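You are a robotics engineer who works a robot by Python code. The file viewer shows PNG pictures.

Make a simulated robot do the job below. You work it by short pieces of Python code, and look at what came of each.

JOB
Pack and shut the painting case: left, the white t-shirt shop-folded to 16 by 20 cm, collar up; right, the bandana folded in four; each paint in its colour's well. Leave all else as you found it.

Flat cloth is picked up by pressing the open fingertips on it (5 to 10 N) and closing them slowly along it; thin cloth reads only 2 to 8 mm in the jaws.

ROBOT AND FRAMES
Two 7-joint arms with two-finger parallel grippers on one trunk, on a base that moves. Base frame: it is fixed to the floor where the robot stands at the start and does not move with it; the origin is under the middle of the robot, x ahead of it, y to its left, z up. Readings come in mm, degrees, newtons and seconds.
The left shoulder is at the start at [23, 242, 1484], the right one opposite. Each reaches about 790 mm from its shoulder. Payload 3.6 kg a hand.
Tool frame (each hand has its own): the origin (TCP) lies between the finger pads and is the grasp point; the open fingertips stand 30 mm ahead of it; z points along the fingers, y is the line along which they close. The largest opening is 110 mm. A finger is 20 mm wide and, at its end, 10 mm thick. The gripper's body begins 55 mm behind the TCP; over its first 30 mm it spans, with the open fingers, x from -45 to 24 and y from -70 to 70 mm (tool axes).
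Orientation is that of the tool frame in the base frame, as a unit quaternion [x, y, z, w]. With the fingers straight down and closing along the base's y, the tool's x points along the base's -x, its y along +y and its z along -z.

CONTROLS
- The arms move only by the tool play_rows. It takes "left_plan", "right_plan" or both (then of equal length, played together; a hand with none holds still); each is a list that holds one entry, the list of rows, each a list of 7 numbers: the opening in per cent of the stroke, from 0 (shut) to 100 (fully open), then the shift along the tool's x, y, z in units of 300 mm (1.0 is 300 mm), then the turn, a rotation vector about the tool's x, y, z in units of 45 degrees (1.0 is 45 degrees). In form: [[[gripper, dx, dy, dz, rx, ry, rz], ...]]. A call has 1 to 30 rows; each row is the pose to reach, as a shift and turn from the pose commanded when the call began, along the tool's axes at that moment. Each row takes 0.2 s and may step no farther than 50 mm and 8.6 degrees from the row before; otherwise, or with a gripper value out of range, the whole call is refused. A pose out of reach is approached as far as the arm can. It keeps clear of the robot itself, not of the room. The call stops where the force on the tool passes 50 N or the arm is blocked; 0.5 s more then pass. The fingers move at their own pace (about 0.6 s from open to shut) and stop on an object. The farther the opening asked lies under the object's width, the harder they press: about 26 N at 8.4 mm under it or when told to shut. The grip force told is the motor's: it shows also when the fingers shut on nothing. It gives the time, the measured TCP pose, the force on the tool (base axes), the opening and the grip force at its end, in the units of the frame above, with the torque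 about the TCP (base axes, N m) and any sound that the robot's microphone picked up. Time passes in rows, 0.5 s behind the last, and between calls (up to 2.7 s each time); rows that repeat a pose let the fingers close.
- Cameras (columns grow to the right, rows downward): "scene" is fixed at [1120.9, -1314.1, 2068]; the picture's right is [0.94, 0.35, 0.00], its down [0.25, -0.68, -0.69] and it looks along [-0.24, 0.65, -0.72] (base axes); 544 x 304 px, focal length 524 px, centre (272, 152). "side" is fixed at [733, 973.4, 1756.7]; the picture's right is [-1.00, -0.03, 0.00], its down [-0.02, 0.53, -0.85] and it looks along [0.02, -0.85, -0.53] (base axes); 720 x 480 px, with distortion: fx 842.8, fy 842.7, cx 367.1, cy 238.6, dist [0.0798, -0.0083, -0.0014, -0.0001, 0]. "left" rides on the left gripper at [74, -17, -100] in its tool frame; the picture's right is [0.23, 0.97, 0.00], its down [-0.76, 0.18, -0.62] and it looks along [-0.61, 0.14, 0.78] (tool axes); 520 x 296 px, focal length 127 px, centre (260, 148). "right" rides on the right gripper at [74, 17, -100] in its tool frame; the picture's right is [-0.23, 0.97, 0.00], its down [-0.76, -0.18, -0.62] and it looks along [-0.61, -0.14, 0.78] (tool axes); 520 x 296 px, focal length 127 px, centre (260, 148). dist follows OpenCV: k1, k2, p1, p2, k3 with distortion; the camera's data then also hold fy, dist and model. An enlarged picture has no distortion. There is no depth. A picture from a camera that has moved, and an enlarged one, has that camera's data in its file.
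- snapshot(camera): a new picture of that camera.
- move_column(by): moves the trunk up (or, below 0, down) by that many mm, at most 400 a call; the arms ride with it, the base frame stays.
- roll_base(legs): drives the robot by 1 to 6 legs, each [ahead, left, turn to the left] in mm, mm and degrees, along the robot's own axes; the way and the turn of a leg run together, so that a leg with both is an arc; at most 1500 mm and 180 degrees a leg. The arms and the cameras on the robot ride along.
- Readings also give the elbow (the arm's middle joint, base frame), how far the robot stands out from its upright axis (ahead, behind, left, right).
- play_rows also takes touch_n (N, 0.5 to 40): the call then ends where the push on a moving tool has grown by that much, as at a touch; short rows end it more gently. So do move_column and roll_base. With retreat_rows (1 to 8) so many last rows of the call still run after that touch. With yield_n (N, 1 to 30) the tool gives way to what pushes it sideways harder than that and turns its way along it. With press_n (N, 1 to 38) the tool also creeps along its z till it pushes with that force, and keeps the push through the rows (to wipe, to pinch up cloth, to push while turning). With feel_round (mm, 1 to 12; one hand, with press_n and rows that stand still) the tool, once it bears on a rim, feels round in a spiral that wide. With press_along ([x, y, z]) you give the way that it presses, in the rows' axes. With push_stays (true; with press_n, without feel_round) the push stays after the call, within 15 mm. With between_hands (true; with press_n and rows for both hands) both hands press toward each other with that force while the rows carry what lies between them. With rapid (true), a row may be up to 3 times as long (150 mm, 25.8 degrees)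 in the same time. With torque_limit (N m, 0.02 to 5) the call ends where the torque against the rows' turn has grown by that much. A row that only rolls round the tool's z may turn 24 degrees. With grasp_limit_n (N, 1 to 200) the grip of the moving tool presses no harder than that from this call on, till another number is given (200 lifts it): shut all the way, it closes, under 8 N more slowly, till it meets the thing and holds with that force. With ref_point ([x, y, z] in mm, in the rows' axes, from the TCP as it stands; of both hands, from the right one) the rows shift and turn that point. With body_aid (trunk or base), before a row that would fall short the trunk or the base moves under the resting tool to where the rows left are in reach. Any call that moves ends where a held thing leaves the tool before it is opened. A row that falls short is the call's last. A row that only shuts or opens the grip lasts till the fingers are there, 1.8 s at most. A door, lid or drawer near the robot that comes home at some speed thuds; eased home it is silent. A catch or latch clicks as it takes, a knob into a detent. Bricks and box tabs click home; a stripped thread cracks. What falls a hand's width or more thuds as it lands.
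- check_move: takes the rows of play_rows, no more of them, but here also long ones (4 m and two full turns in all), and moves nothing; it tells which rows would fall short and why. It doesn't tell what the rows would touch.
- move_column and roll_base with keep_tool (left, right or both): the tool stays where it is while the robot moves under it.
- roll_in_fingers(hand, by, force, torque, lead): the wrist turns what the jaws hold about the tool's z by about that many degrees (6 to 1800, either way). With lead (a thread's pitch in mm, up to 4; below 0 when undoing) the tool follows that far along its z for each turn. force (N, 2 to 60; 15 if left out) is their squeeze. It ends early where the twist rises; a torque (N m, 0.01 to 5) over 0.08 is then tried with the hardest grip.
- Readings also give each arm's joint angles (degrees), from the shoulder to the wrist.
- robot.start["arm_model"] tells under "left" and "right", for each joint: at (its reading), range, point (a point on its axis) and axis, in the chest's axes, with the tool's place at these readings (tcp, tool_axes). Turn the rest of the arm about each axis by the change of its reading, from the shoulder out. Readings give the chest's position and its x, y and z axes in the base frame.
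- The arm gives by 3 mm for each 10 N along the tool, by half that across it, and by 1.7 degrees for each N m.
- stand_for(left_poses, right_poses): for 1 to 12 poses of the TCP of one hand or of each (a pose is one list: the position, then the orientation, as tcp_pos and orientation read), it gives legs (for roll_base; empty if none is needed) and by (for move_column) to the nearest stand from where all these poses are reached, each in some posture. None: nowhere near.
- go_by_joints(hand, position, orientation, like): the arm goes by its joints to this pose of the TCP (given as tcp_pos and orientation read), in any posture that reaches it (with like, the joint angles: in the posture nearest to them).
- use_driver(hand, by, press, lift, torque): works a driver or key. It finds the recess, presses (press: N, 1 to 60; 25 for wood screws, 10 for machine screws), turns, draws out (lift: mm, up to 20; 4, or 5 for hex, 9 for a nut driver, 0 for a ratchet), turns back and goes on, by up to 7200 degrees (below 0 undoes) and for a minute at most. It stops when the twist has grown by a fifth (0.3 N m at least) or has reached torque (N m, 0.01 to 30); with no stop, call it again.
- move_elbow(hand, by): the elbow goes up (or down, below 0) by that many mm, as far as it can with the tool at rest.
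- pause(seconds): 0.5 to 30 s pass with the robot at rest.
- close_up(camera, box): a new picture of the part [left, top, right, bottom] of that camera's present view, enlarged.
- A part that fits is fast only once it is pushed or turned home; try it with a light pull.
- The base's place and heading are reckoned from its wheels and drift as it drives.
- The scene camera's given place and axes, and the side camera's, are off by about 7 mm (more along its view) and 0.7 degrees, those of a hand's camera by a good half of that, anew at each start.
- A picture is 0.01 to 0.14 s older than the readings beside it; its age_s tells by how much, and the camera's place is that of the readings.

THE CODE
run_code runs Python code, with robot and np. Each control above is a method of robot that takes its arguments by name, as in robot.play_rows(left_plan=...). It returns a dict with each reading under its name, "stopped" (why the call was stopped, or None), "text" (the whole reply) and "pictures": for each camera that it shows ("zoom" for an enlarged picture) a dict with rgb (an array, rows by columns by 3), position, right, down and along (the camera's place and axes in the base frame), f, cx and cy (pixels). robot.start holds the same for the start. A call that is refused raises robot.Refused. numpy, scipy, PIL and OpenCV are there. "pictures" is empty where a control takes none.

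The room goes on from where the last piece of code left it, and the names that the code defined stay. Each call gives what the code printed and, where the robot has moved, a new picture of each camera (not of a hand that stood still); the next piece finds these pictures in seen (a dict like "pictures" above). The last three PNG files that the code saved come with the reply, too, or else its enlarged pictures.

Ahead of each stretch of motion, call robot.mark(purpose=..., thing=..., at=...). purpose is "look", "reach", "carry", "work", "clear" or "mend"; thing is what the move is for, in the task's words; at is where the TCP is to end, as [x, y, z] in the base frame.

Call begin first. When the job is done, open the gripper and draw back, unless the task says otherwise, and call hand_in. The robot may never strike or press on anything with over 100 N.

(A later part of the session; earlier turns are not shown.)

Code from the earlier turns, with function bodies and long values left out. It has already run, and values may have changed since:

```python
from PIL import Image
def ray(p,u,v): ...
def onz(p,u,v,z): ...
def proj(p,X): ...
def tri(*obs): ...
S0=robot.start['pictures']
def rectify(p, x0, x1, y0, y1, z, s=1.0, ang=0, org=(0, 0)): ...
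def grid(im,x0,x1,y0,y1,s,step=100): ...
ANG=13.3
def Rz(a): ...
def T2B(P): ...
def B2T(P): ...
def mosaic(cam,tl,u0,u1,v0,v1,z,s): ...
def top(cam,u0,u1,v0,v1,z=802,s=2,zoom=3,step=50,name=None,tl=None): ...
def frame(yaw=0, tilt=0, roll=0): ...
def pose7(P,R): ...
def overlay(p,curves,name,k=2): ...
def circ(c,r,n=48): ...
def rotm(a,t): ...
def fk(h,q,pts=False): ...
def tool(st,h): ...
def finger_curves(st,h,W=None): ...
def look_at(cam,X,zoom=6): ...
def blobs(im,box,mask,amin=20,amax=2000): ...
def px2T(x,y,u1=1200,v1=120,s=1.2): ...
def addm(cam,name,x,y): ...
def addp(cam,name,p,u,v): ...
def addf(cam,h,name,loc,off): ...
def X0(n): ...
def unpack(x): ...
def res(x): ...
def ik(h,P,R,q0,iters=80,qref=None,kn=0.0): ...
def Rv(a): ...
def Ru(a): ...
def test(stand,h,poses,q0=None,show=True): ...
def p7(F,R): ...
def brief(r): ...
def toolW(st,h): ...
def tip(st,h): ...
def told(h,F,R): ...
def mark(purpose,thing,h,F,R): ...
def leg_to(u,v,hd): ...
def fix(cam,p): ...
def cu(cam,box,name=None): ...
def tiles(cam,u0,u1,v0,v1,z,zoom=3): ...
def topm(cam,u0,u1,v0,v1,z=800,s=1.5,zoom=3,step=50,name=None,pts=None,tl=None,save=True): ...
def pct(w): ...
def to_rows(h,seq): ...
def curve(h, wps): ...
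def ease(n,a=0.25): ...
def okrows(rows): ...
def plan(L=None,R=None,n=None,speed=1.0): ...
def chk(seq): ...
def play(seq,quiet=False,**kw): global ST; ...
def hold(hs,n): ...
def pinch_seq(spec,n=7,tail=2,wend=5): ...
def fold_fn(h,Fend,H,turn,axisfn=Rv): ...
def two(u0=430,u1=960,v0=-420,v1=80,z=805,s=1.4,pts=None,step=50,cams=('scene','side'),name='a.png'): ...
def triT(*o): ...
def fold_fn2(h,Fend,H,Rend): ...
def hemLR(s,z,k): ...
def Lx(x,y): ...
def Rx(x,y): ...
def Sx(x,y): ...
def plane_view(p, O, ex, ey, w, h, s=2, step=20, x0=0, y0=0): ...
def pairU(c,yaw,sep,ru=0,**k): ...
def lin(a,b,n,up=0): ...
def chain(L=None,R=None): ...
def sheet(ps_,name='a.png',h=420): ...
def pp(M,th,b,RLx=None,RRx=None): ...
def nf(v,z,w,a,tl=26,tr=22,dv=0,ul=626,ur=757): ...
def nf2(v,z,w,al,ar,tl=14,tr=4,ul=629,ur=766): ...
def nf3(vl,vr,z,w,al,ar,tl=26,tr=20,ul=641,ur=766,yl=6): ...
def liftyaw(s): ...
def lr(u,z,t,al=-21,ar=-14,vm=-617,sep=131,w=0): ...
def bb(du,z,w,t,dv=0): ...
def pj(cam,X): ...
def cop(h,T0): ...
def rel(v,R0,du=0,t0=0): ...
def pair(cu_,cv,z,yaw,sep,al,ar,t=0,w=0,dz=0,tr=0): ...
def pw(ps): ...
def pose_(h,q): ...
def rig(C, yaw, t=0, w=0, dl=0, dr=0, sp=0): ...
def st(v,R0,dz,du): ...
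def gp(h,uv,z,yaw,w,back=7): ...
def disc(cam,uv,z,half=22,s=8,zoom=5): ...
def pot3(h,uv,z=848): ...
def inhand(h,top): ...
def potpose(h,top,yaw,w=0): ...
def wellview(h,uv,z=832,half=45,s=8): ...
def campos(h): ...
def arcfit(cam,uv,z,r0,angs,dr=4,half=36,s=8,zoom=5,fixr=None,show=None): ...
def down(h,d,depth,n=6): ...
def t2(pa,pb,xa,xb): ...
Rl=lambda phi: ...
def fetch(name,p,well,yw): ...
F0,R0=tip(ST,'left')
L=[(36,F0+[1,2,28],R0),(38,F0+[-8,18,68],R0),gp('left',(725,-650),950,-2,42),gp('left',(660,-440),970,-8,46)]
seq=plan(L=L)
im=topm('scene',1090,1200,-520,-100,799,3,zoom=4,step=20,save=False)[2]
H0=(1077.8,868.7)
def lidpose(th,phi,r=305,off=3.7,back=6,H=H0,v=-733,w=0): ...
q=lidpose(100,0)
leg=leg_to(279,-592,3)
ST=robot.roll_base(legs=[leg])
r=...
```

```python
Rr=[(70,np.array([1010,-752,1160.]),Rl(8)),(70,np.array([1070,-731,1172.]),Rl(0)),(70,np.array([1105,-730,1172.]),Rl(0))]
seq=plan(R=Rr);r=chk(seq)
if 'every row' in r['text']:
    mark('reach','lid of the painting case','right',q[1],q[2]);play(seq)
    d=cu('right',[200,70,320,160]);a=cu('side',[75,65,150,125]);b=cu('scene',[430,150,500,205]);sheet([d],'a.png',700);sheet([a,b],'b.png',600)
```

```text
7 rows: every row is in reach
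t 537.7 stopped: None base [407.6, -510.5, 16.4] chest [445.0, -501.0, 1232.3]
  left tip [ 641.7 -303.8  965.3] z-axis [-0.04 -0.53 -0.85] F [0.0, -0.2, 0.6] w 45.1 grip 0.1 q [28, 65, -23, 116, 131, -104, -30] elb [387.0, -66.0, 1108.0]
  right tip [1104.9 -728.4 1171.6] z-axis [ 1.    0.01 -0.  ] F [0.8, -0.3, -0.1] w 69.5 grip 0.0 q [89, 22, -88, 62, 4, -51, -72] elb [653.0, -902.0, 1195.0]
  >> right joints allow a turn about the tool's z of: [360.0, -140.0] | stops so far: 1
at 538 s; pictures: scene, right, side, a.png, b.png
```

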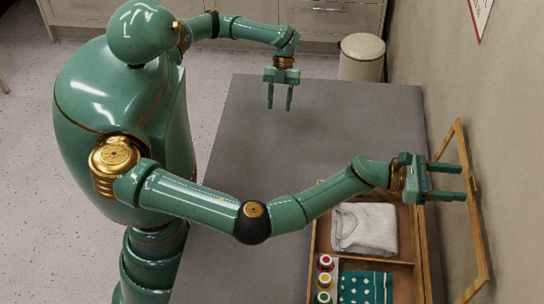

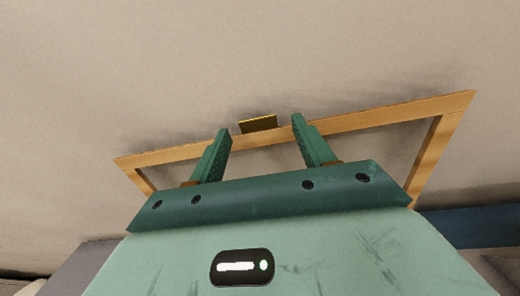

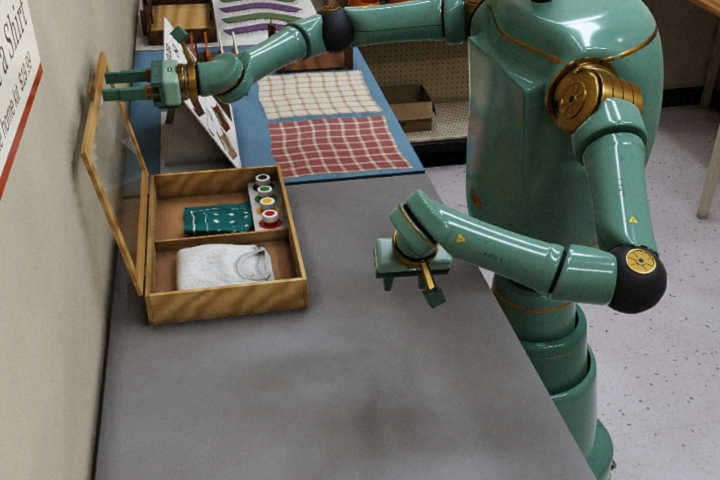

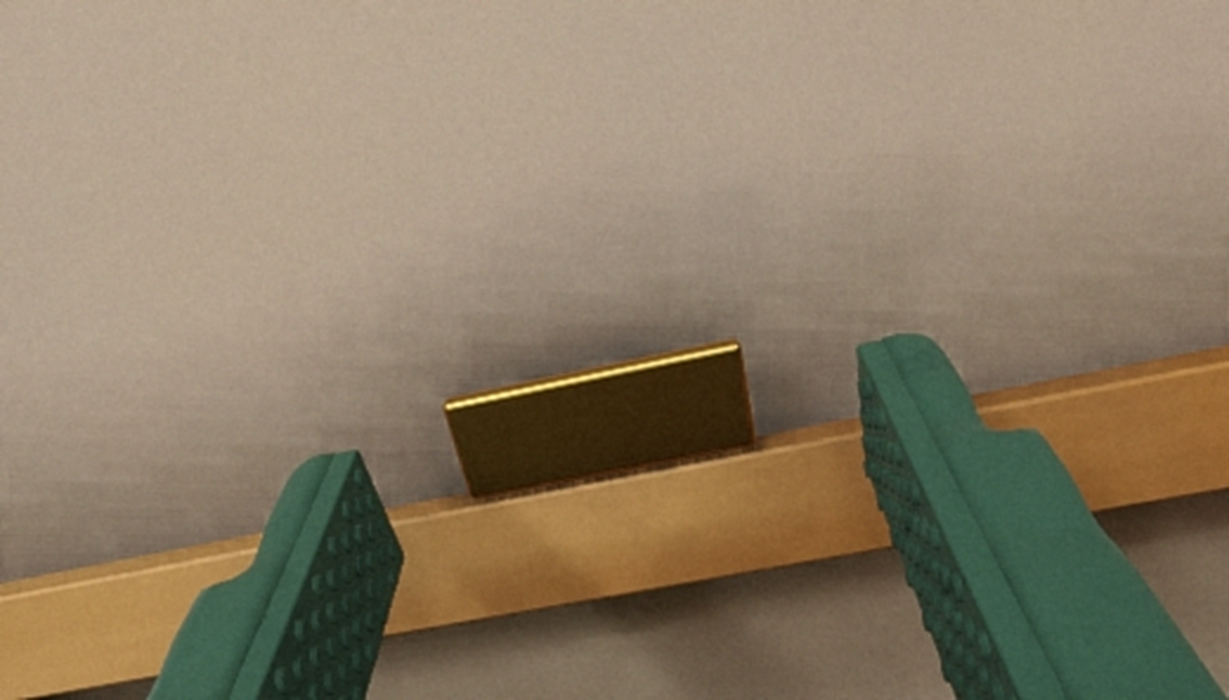

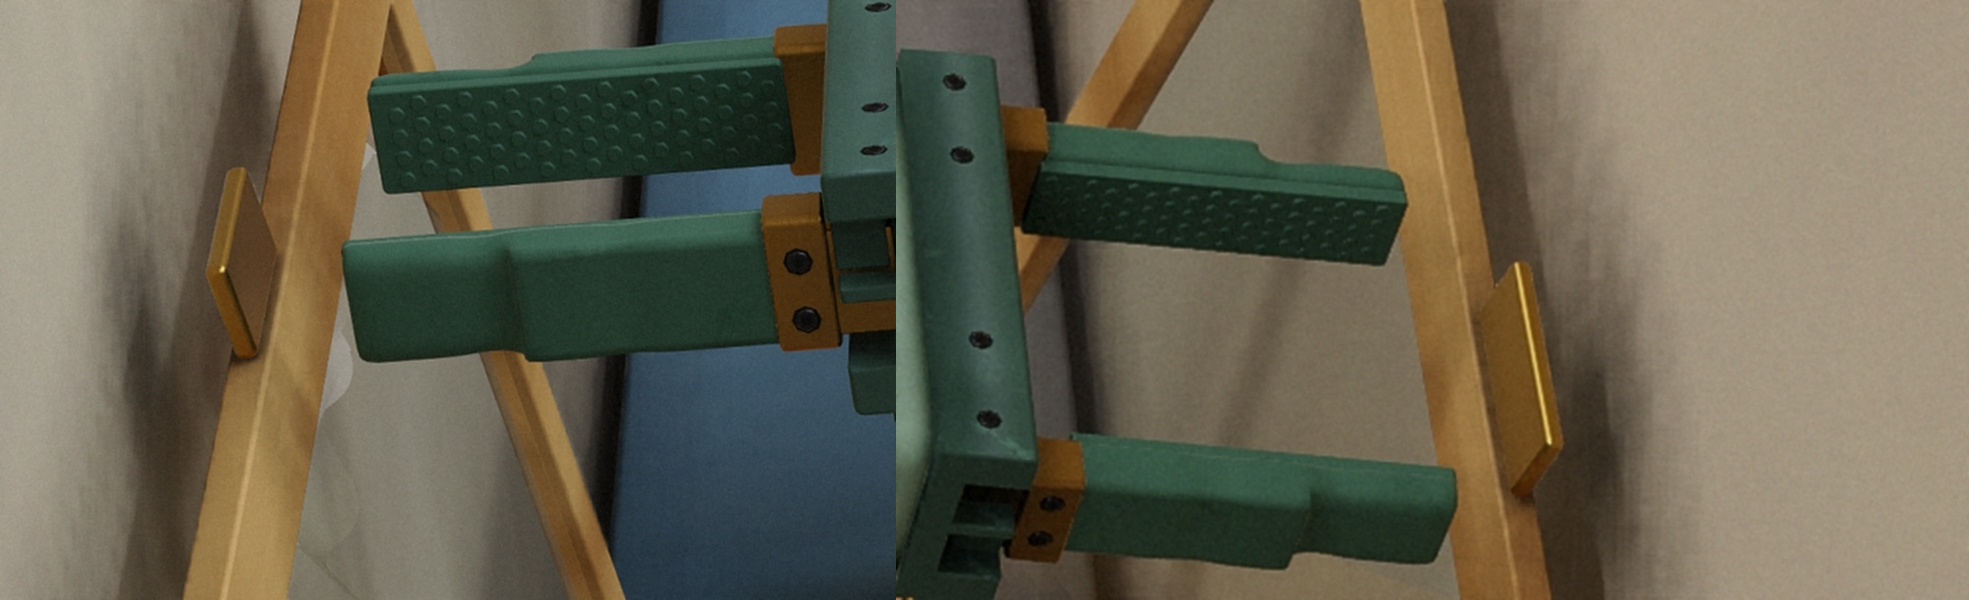

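```python
ka=a['rgb'].shape[0]/600;kb=304/600;wa=int(720*600/a['rgb'].shape[0])
fl=t2(a,b,(347,241),(1406,204));fr=t2(a,b,(370,88),(1449,469));print('left finger top inner',fl,'right finger',fr)
tl_=t2(a,b,(217,272),(1522,265));tr_=t2(a,b,(237,170),(1555,447));print('tab',tl_,tr_)
D=fix('right',d);kd=296/700
o1,d1=ray(D,446*kd,405*kd);o2,d2=ray(D,738*kd,343*kd);o=B2T(o1);d1=Rz(-ANG)@d1;d2=Rz(-ANG)@d2
for u in(1128,1131,1134):
    p1=o+d1*(u-o[0])/d1[0];p2=o+d2*(u-o[0])/d2[0];print(u,p1.round(1),p2.round(1),round(np.linalg.norm(p1-p2),1))
print(tip(ST,'right')[0])
```

```text
left finger top inner (array([1110.4, -701. , 1179.8]), [0.3, 0.3]) right finger (array([1109.7, -772.8, 1181. ]), [0.2, 0.2])
tab (array([1134.5, -708.8, 1172.6]), [0.3, 0.3]) (array([1134.1, -757.7, 1172.7]), [0.1, 0.1])
1128 [1128.  -700.3 1175.3] [1128.  -750.3 1175.2] 50.0
1131 [1131.  -699.4 1173.9] [1131.  -750.4 1173.8] 51.0
1134 [1134.  -698.4 1172.6] [1134.  -750.4 1172.4] 52.0
[1104.92260002 -728.41710332 1171.60221741]
at 538 s; pictures: none, as the robot has not moved
```

```python
H1=(1072.4,870.5)
lp=lambda th,phi,w=0,H=None,r=305,v=-725.5:lidpose(th,phi,r=r,H=H or H1,v=v,w=w)
q=lp(100,0,62);print(q[1])
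seq=plan(R=[(66,q[1]+[-12,0,.5],q[2]),q],n=4);r=chk(seq)
if 'every row' in r['text']:
    play(seq,quiet=True);print(ST['right_contact_force'])
    play({'right':[(0,q[1],q[2])]*3},grasp_limit_n=18)
    d=cu('right',[210,90,310,160]);a=cu('side',[75,65,135,115]);b=cu('scene',[445,155,495,200]);sheet([d],'a.png',500);sheet([a,b],'b.png',600)
```

```text
[1135.00648287 -725.5        1170.22386641]
4 rows: every row is in reach
[0.3, -0.4, 0.0]
t 539.5 stopped: None base [407.7, -510.4, 16.4] chest [445.1, -500.5, 1232.5]
  left tip [ 641.7 -303.2  964.9] z-axis [-0.04 -0.53 -0.85] F [0.2, -0.2, 0.8] w 45.1 grip 0.1 q [28, 65, -23, 116, 131, -104, -30] elb [387.0, -66.0, 1108.0]
  right tip [1135.6 -724.5 1169.9] z-axis [ 1.  0. -0.] F [0.7, 1.6, 0.1] w 49.7 grip 18.3 q [90, 14, -89, 46, 1, -41, -72] elb [660.0, -861.0, 1199.0]
  >> right joints allow a turn about the tool's z of: [360.0, -140.0] | stops so far: 1
at 540 s; pictures: scene, right, side, a.png, b.png
```

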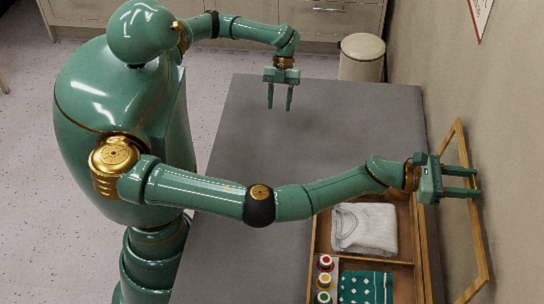

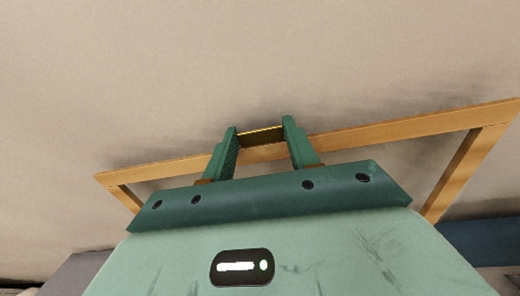

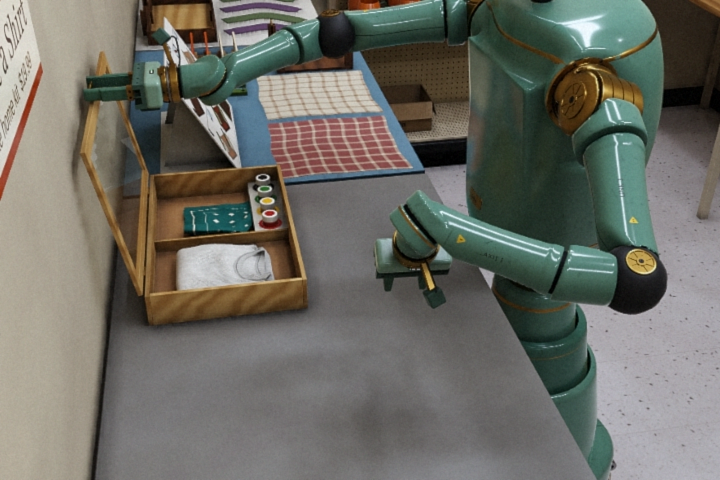

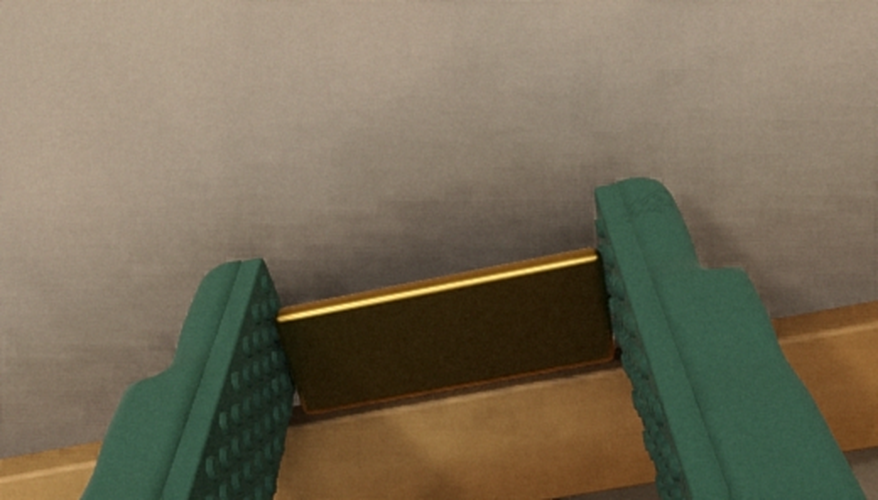

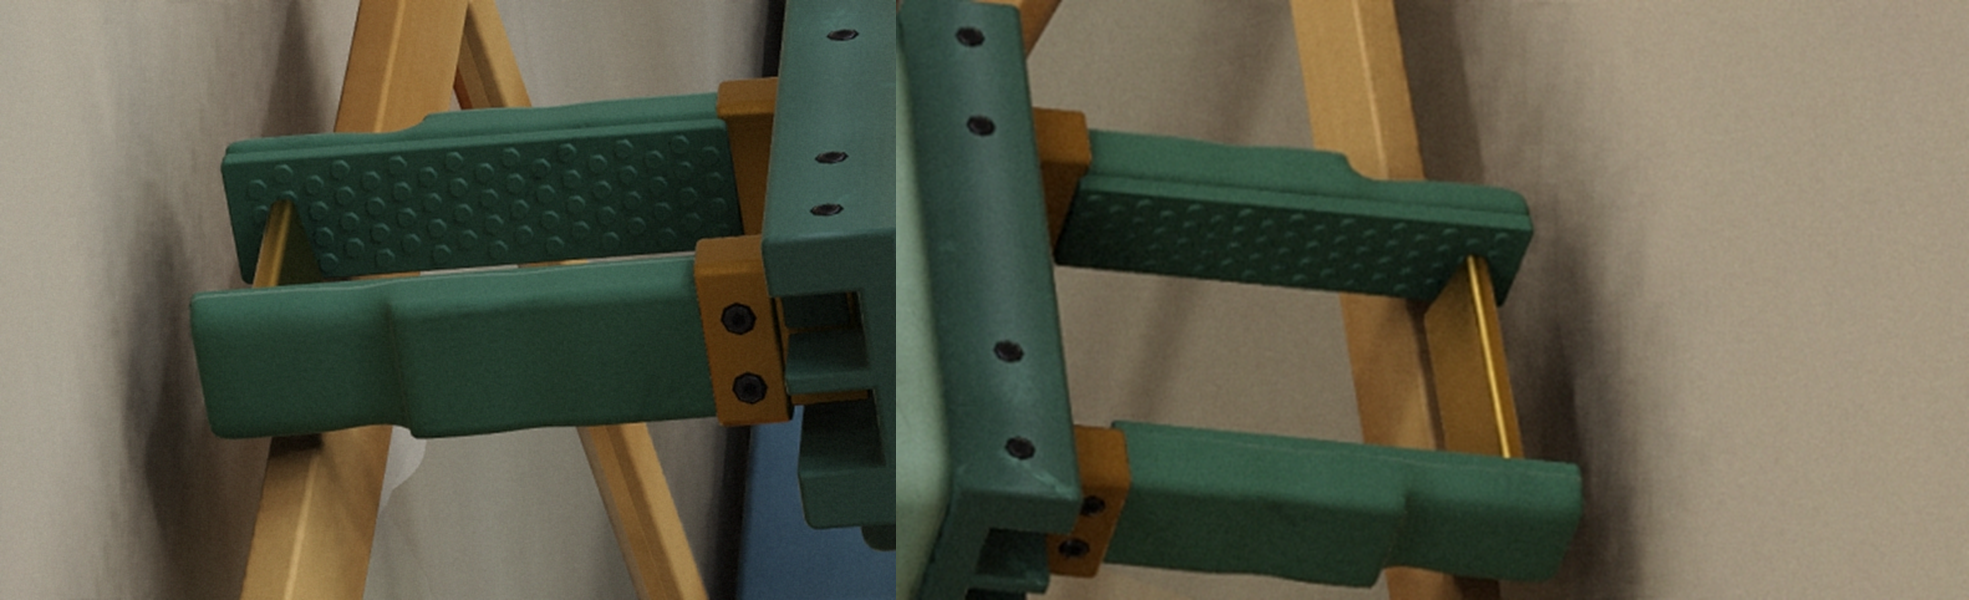

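```python
F,R=tip(ST,'right');H1=(1071.2,870.3)
phi=lambda th:np.interp(th,[0,25,55,100],[20,10,1,0])
rad=lambda th:np.interp(th,[0,55,85,100],[306,306,305.3,305])
lq=lambda th,dH=(0,0):lidpose(th,phi(th),r=rad(th),back=8,H=(H1[0]+dH[0],H1[1]+dH[1]),v=-724.5,w=0)
print(lq(100)[1],F)
r=chk({'right':[lq(t) for t in np.linspace(100,0,16)[1:]]})
if 'every row' in r['text']:
    seq={'right':[lq(100-50*s) for s in ease(11)]};print(okrows(to_rows('right',seq['right'])))
    mark('work','lid of the painting case','right',*lq(0)[1:]);play(seq,grasp_limit_n=18);print(ST['right_torque'])
    d=cu('right',[210,90,310,160]);a=cu('side',[120,60,320,330]);sheet([d,a],'a.png',560)
```

```text
[1135.80648287 -724.5        1170.02386641] [1135.5785358  -724.53407317 1169.86008683]
15 rows: every row is in reach
True
t 542.2 stopped: None base [407.7, -510.5, 16.4] chest [445.3, -501.1, 1232.5]
  left tip [ 641.9 -303.8  965.2] z-axis [-0.04 -0.53 -0.85] F [-0.1, -0.2, 0.6] w 45.1 grip 0.0 q [28, 65, -23, 116, 131, -104, -30] elb [388.0, -66.0, 1108.0]
  right tip [ 886.1 -726.6 1106.6] z-axis [ 1.   -0.   -0.04] F [1.7, -1.3, -2.4] w 49.9 grip 16.0 q [72, 41, -84, 120, 12, -98, -60] elb [593.0, -1000.0, 1128.0]
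  >> right joints allow a turn about the tool's z of: [250.0, -160.0] | stops so far: 1
[0.25, -0.01, 0.16]
at 542 s; pictures: scene, right, side, a.png
```

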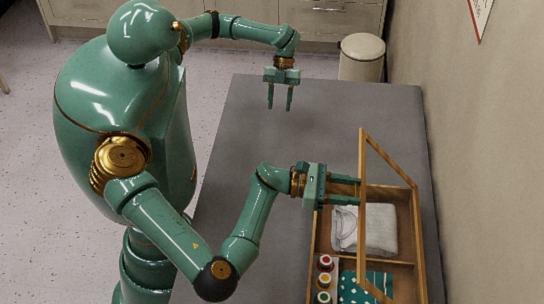

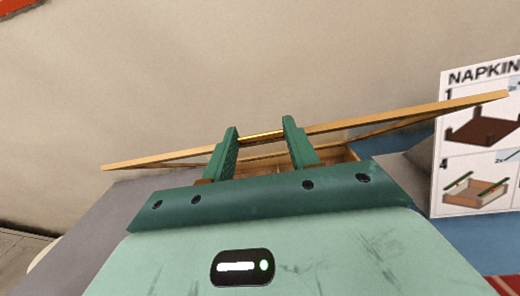

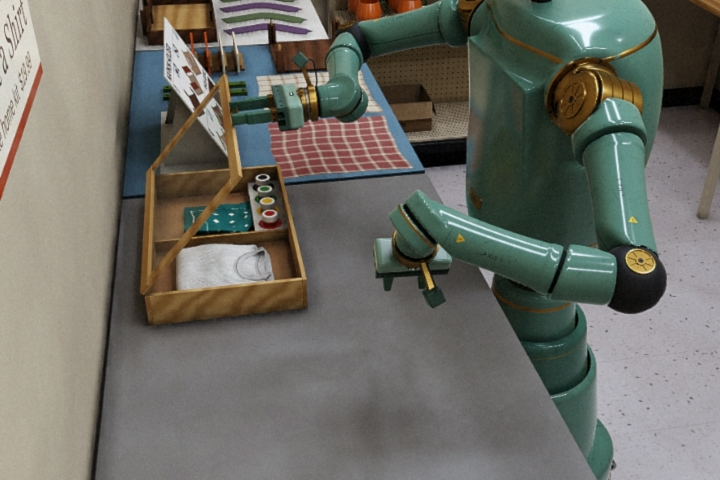

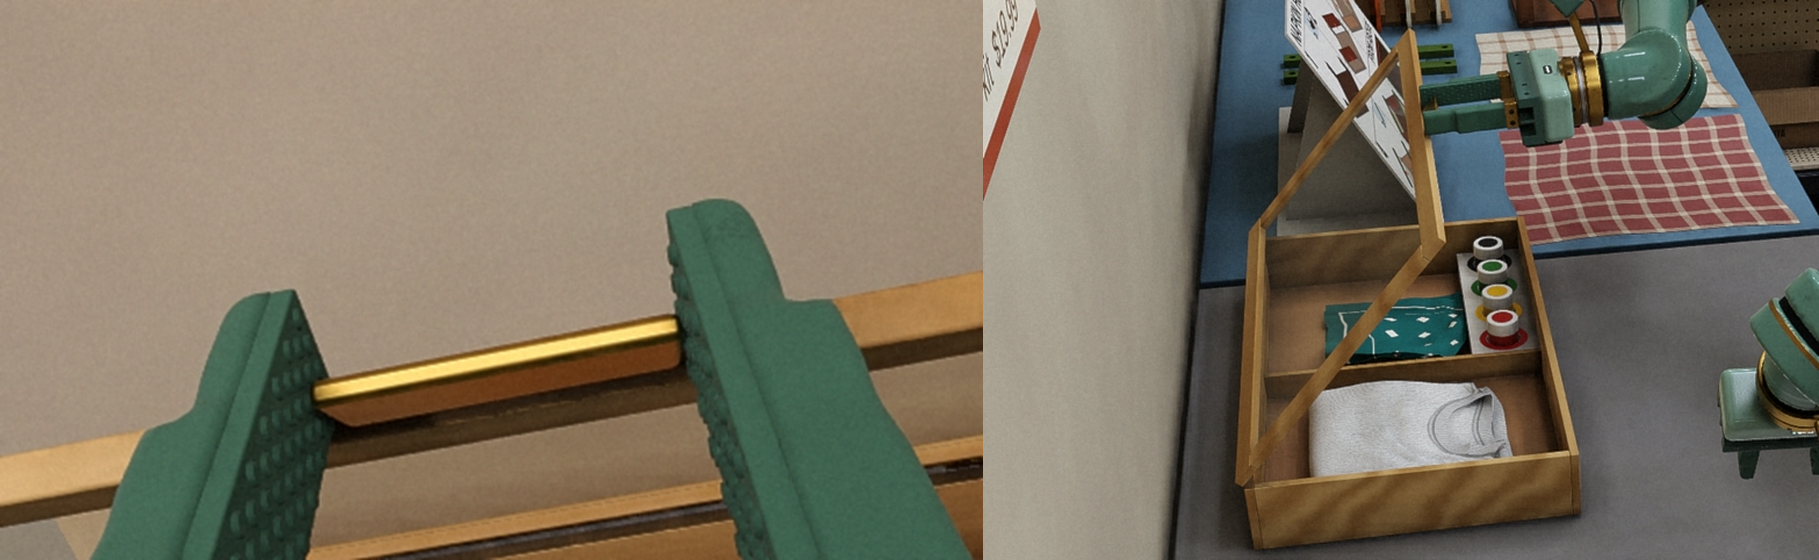

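```python
D=fix('right',d);kd=296/560;F,R=tip(ST,'right');Rt=Rz(-ANG)@R
def onpad(px,side):
    o1,d1=ray(D,px[0]*kd,px[1]*kd);o=Rt.T@(B2T(o1)-F);dd=Rt.T@(Rz(-ANG)@d1);return (o+dd*(side*25-o[1])/dd[1]).round(1)
print('tab end L',onpad((315,390),-1),'R',onpad((679,327),1),'pad corner L',onpad((293,290),-1),'R',onpad((667,211),1))
b=cu('scene',[330,155,390,215]);a=cu('side',[205,85,275,140]);sheet([a,b],'a.png',600)
```

```text
tab end L [ -0.2 -25.  -11.1] R [  8.1  25.  -26.5] pad corner L [ 11.9 -25.   -3.9] R [ 25.5  25.  -32. ]
at 542 s; pictures: a.png
```

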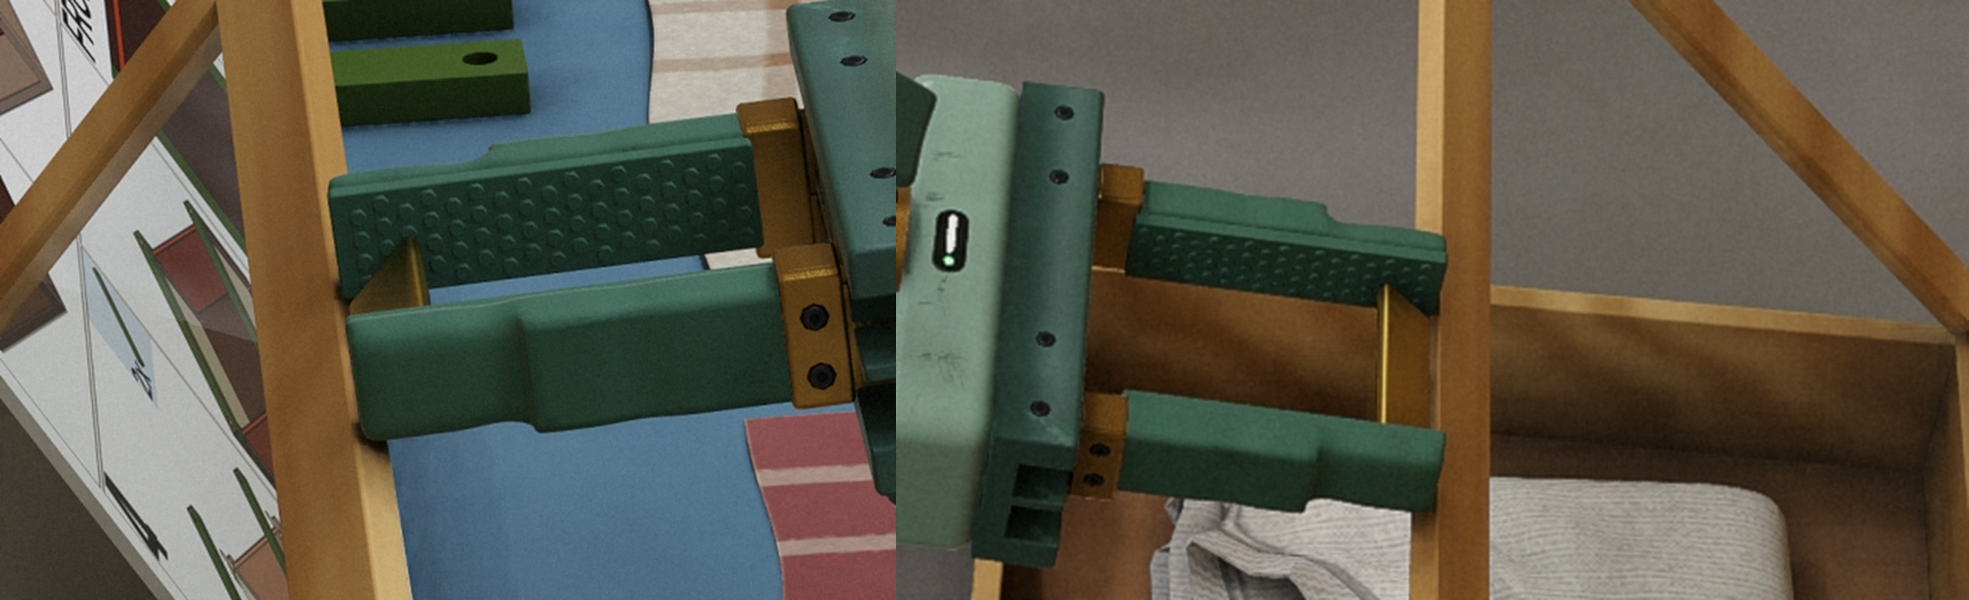

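```python
phi=lambda th:np.interp(th,[0,25,50],[12,6,2.5])
rad=lambda th:np.interp(th,[0,15,40,50],[304,304,306,306])
lq=lambda th:lidpose(th,phi(th),r=rad(th),back=8,H=H1,v=-726,w=0)
seq={'right':[lq(50-46*s) for s in ease(11)]};print(okrows(to_rows('right',seq['right'])))
r=chk({'right':seq['right']+[lq(-1)]})
if 'every row' in r['text']:
    play(seq,grasp_limit_n=30);print(ST['right_torque'])
    if not ST['stopped'] and ST['right_gripper_width']>45:
        play({'right':[lq(t) for t in (2.8,1.8,0.9,0,-0.9)]},touch_n=4);print(ST['text'][-400:])
    d=cu('right',[190,70,330,170]);a=cu('side',[130,150,350,335]);sheet([d,a],'a.png',560)
```

```text
True
12 rows: every row is in reach
t 544.8 stopped: None base [407.7, -510.4, 16.4] chest [445.7, -500.4, 1232.1]
  left tip [ 642.2 -303.3  964.7] z-axis [-0.04 -0.53 -0.85] F [0.0, 0.0, 0.7] w 45.1 grip 0.1 q [28, 65, -23, 116, 131, -104, -30] elb [387.0, -66.0, 1108.0]
  right tip [ 777.1 -725.9  894.1] z-axis [ 0.98  0.   -0.18] F [5.5, 3.3, -2.4] w 49.7 grip 25.6 q [49, 39, -98, 115, -8, -104, -43] elb [535.0, -993.0, 1036.0]
  >> right joints allow a turn about the tool's z of: [300.0, -180.0] | stops so far: 1
[0.1, -0.12, 0.29]
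t 546.3 stopped: stopped in row 5 (right hand): the force on the tool changed by as much as was asked; the commanded pose now lies on the row's line, as far along as the tool got base [407.7, -510.5, 16.4] chest [445.7, -500.7, 1232.1]
  left tip [ 642.2 -303.6  964.8] z-axis [-0.04 -0.53 -0.85] F [0.1, -0.1, 0.6] w 45.1 grip 0.0 q [28, 65, -23, 116, 131, -104, -30] elb [388.0, -66.0, 1108.0]
  right tip [ 775.9 -726.3  880.2] z-axis [ 0.98  0.   -0.2 ] F [6.5, 1.9, -2.1] w 49.7 grip 26.0 q [48, 38, -98, 113, -8, -103, -42] elb [533.0, -990.0, 1032.0]
  >> right joints allow a turn about the tool's z of: [300.0, -180.0] | stops so far: 1 | stopped in row 5 (right hand): the force on the tool changed by as much as was asked; the commanded pose now lies on the row's line, as far along as the tool got
17.0]
robot x, y, heading: [407.7, -510.5, 16.4]
stands out: [490.0, 290.0, 600.0, 480.0]
chest position: [445.7, -500.7, 1232.1]
chest axes: [[0.9533, 0.281, -0.1108], [-0.2827, 0.9592, -0.0001], [0.1062, 0.0314, 0.9938]]
stops so far: 1
stopped in row 5 (right hand): the force on the tool changed by as much as was asked; the commanded pose now lies on the row's line, as far along as the tool got
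at 546 s; pictures: scene, right, side, a.png
```

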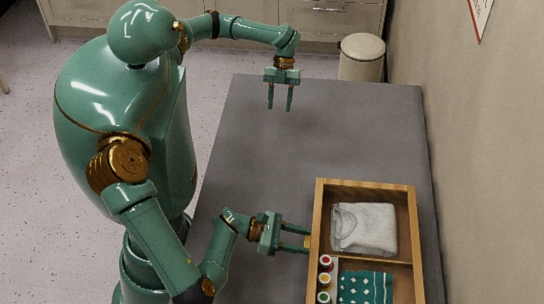

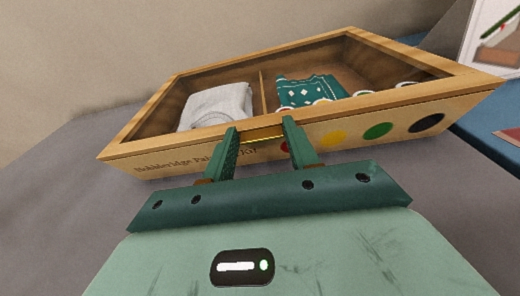

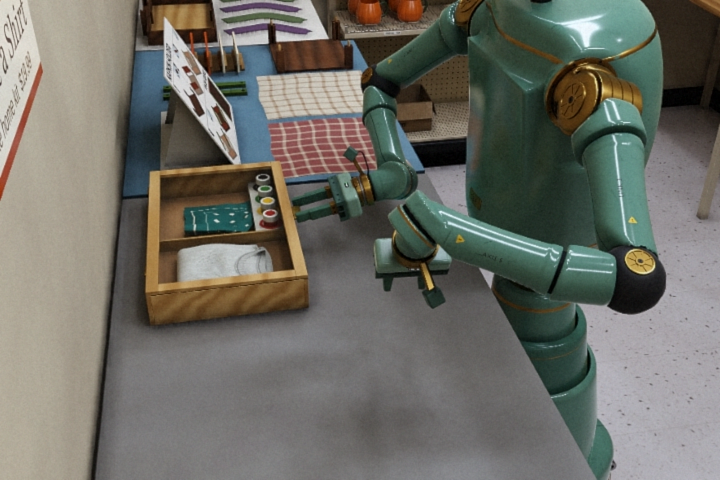

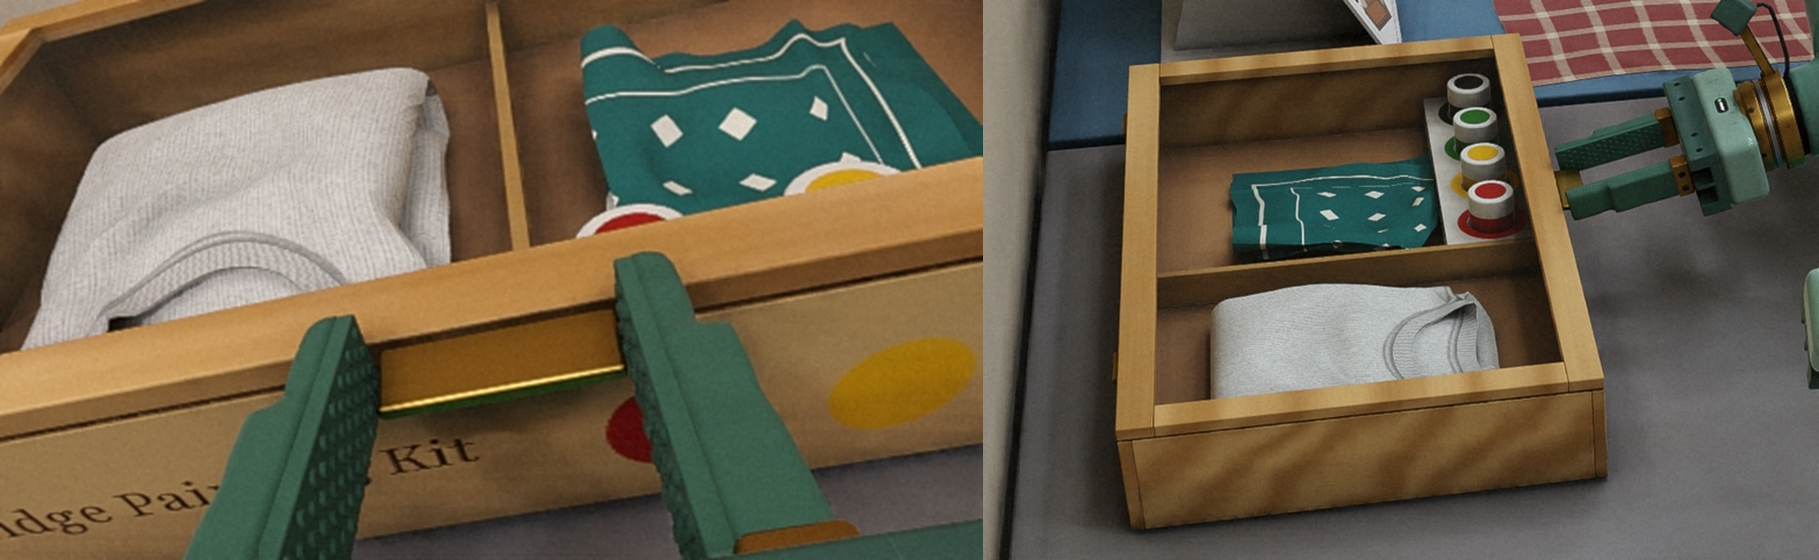

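```python
F,R=tip(ST,'right');Rr=[(68,F+[-22,-2,8],R),(70,F+[-60,-45,60],Rv(-14)@R),(70,F+[-85,-105,105],Rv(-25)@R)]
mark('clear','lid of the painting case','right',*Rr[-1][1:])
play({'right':[(64,F,R)]},quiet=True)
seq=plan(R=Rr);r=chk(seq)
if 'every row' in r['text']:
    play(seq)
    a=cu('side',[130,150,330,335]);b=cu('scene',[290,165,440,304]);sheet([a,b],'a.png',600)
    a2=cu('side',[255,262,320,312]);c=cu('left',[280,90,420,175]);sheet([a2,c],'b.png',560)
    d=cu('right',[40,0,480,200]);sheet([d],'c.png',700)
```

```text
5 rows: right hand would fall short: row 4, 5 (row 4: joint 4 at its end (1 is at the shoulder); short by 42.0 mm and 6.0 degrees; the last pose is in reach with the trunk moved by 100.0 mm; with body_aid the robot looks for a place from which the rows are in reach)
at 548 s; pictures: scene, right, side
```

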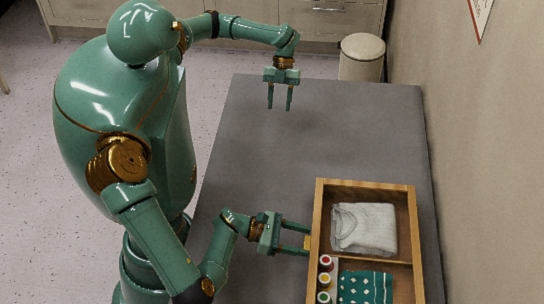

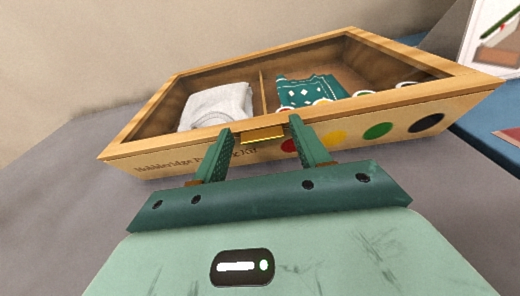

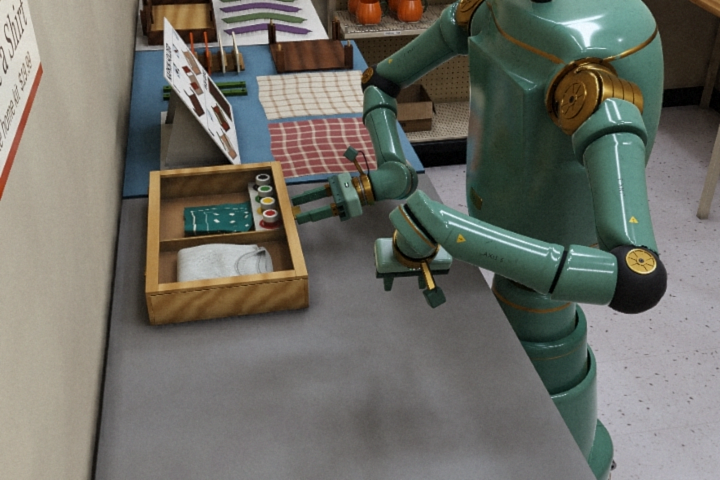

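```python
F,R=tip(ST,'right');Rr=[(70,F+[-22,0,6],Rv(-6)@R),(76,F+[-62,-12,20],Rv(-27)@R),(80,F+[-105,-30,28],Rv(-54)@R)]
seq=plan(R=Rr);r=chk(seq)
if 'every row' in r['text']:
    mark('clear','lid of the painting case','right',*Rr[-1][1:]);play(seq)
    a=cu('side',[130,150,330,335]);b=cu('scene',[290,165,440,304]);sheet([a,b],'a.png',600)
    a2=cu('side',[255,262,320,312]);a3=cu('side',[135,275,200,330]);sheet([a3,a2],'b.png',600)
    d=cu('right',[20,0,500,140]);sheet([d],'c.png',800)
```

```text
9 rows: every row is in reach
t 550.0 stopped: None base [407.7, -510.4, 16.4] chest [444.9, -500.9, 1232.4]
  left tip [ 641.6 -303.6  965.1] z-axis [-0.04 -0.53 -0.85] F [0.2, -0.1, 0.5] w 45.1 grip 0.1 q [28, 65, -23, 116, 131, -104, -30] elb [387.0, -66.0, 1108.0]
  right tip [ 668.2 -757.   908.6] z-axis [ 0.4   0.   -0.92] F [0.3, -0.3, 0.1] w 80.7 grip 0.1 q [53, 49, -73, 139, 77, -120, -56] elb [534.0, -1036.0, 1082.0]
  >> right joints allow a turn about the tool's z of: [280.0, -120.0] | stops so far: 1
at 550 s; pictures: scene, right, side, a.png, b.png, c.png
```

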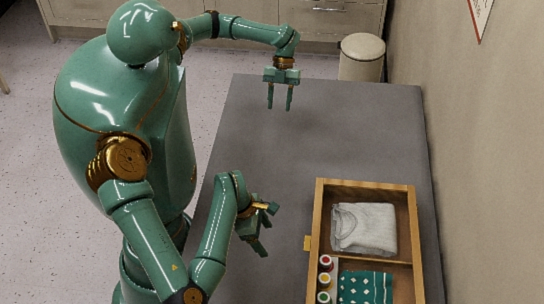

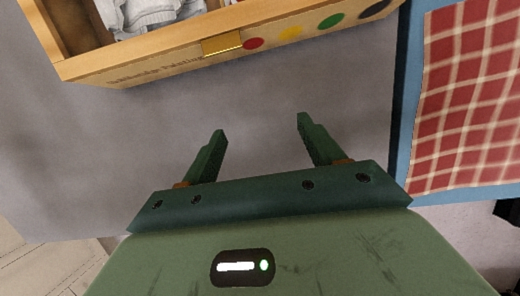

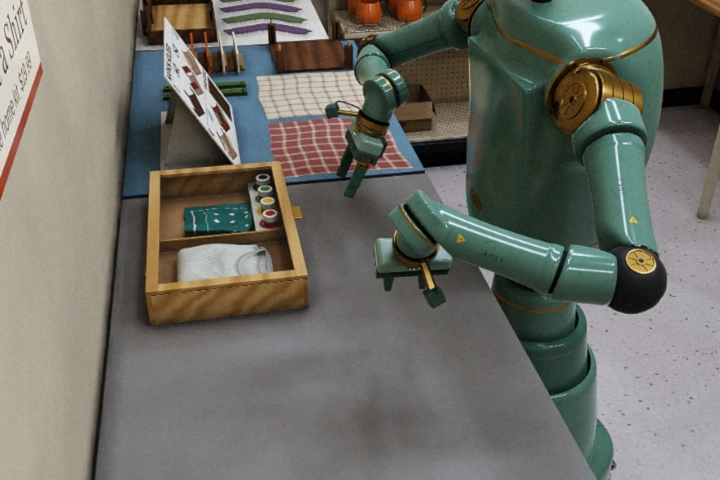

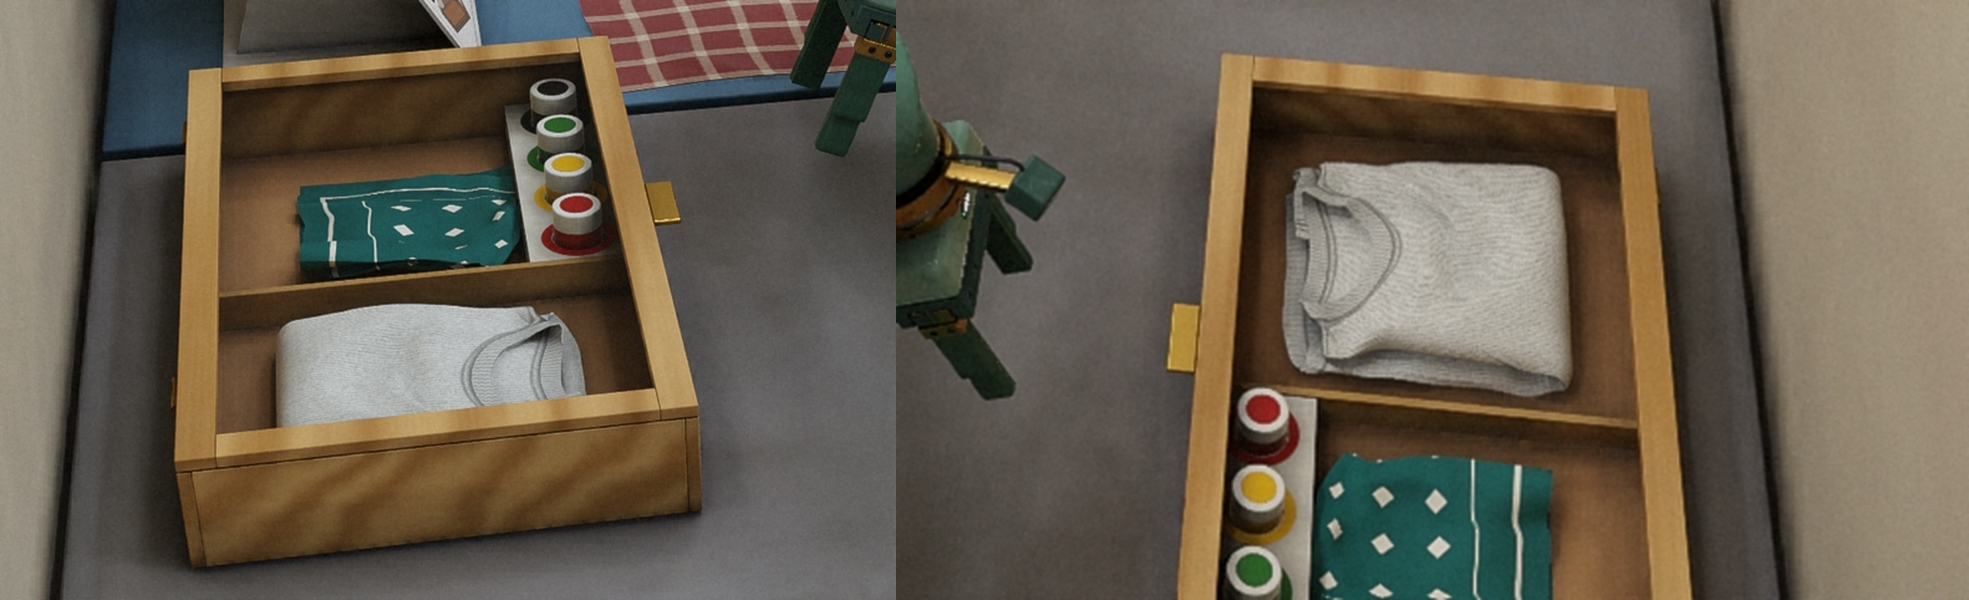

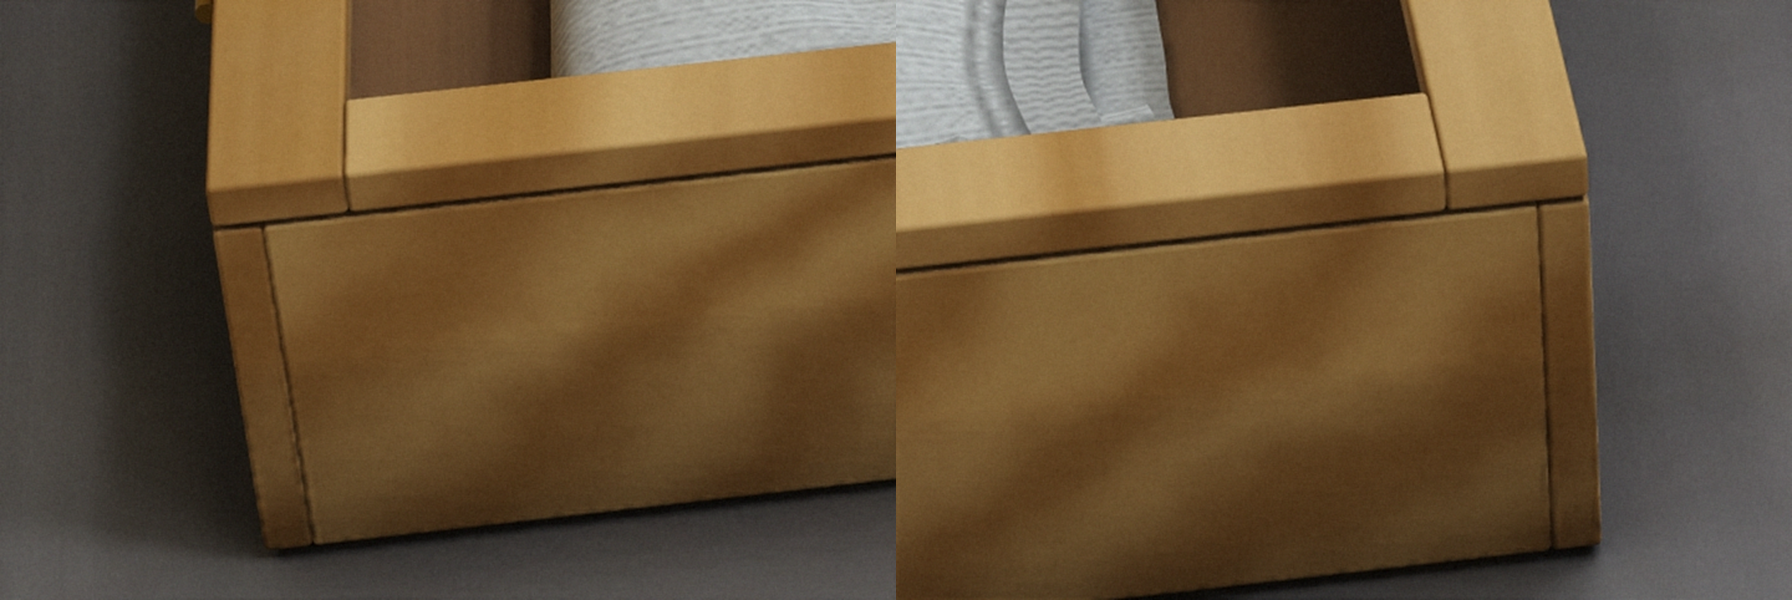

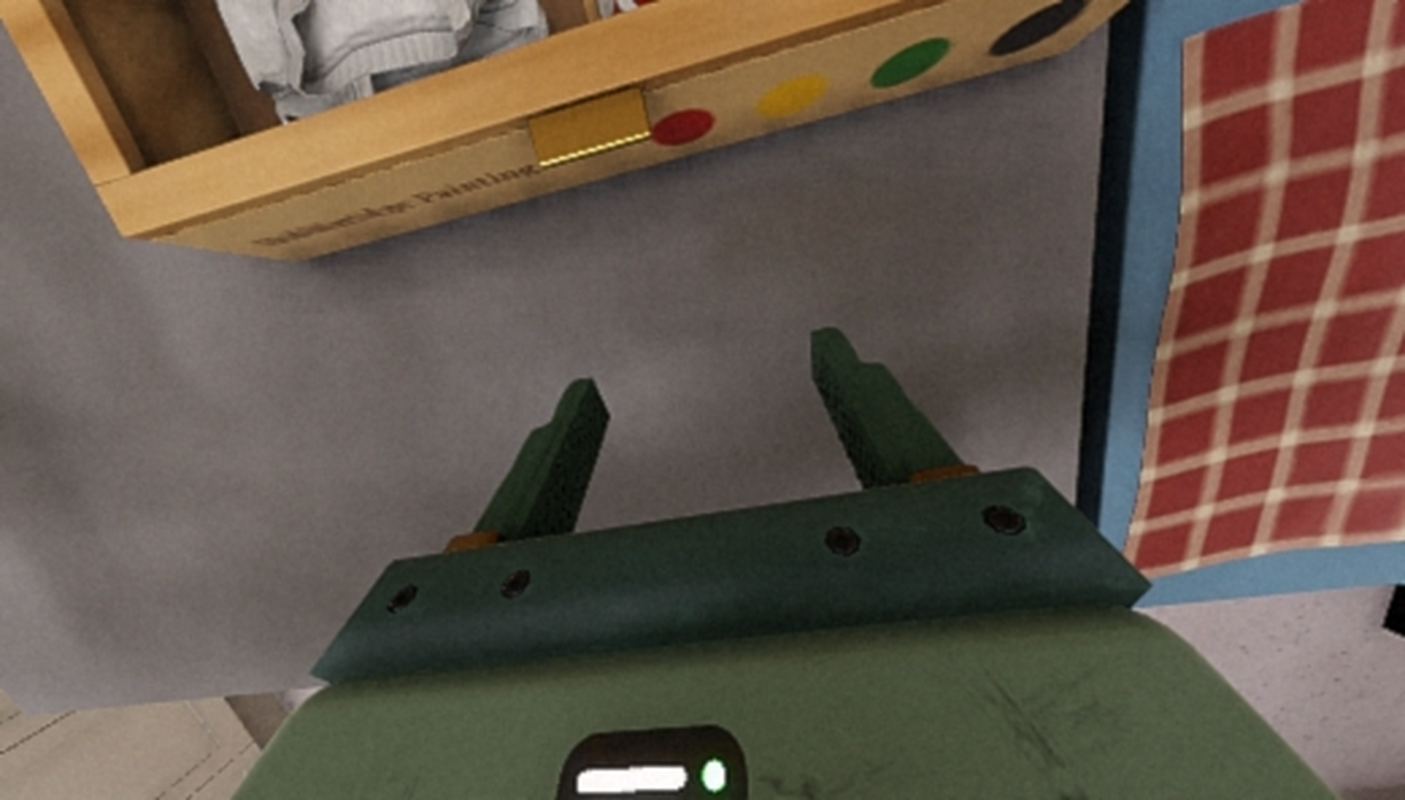

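```python
ps_=robot.snapshot(camera='side')['pictures']['side'];pc=robot.snapshot(camera='scene')['pictures']['scene']
sheet([S0['side'],ps_],'a.png',620);sheet([S0['scene'],pc],'b.png',520)
```

```text
at 550 s; pictures: a.png, b.png
```

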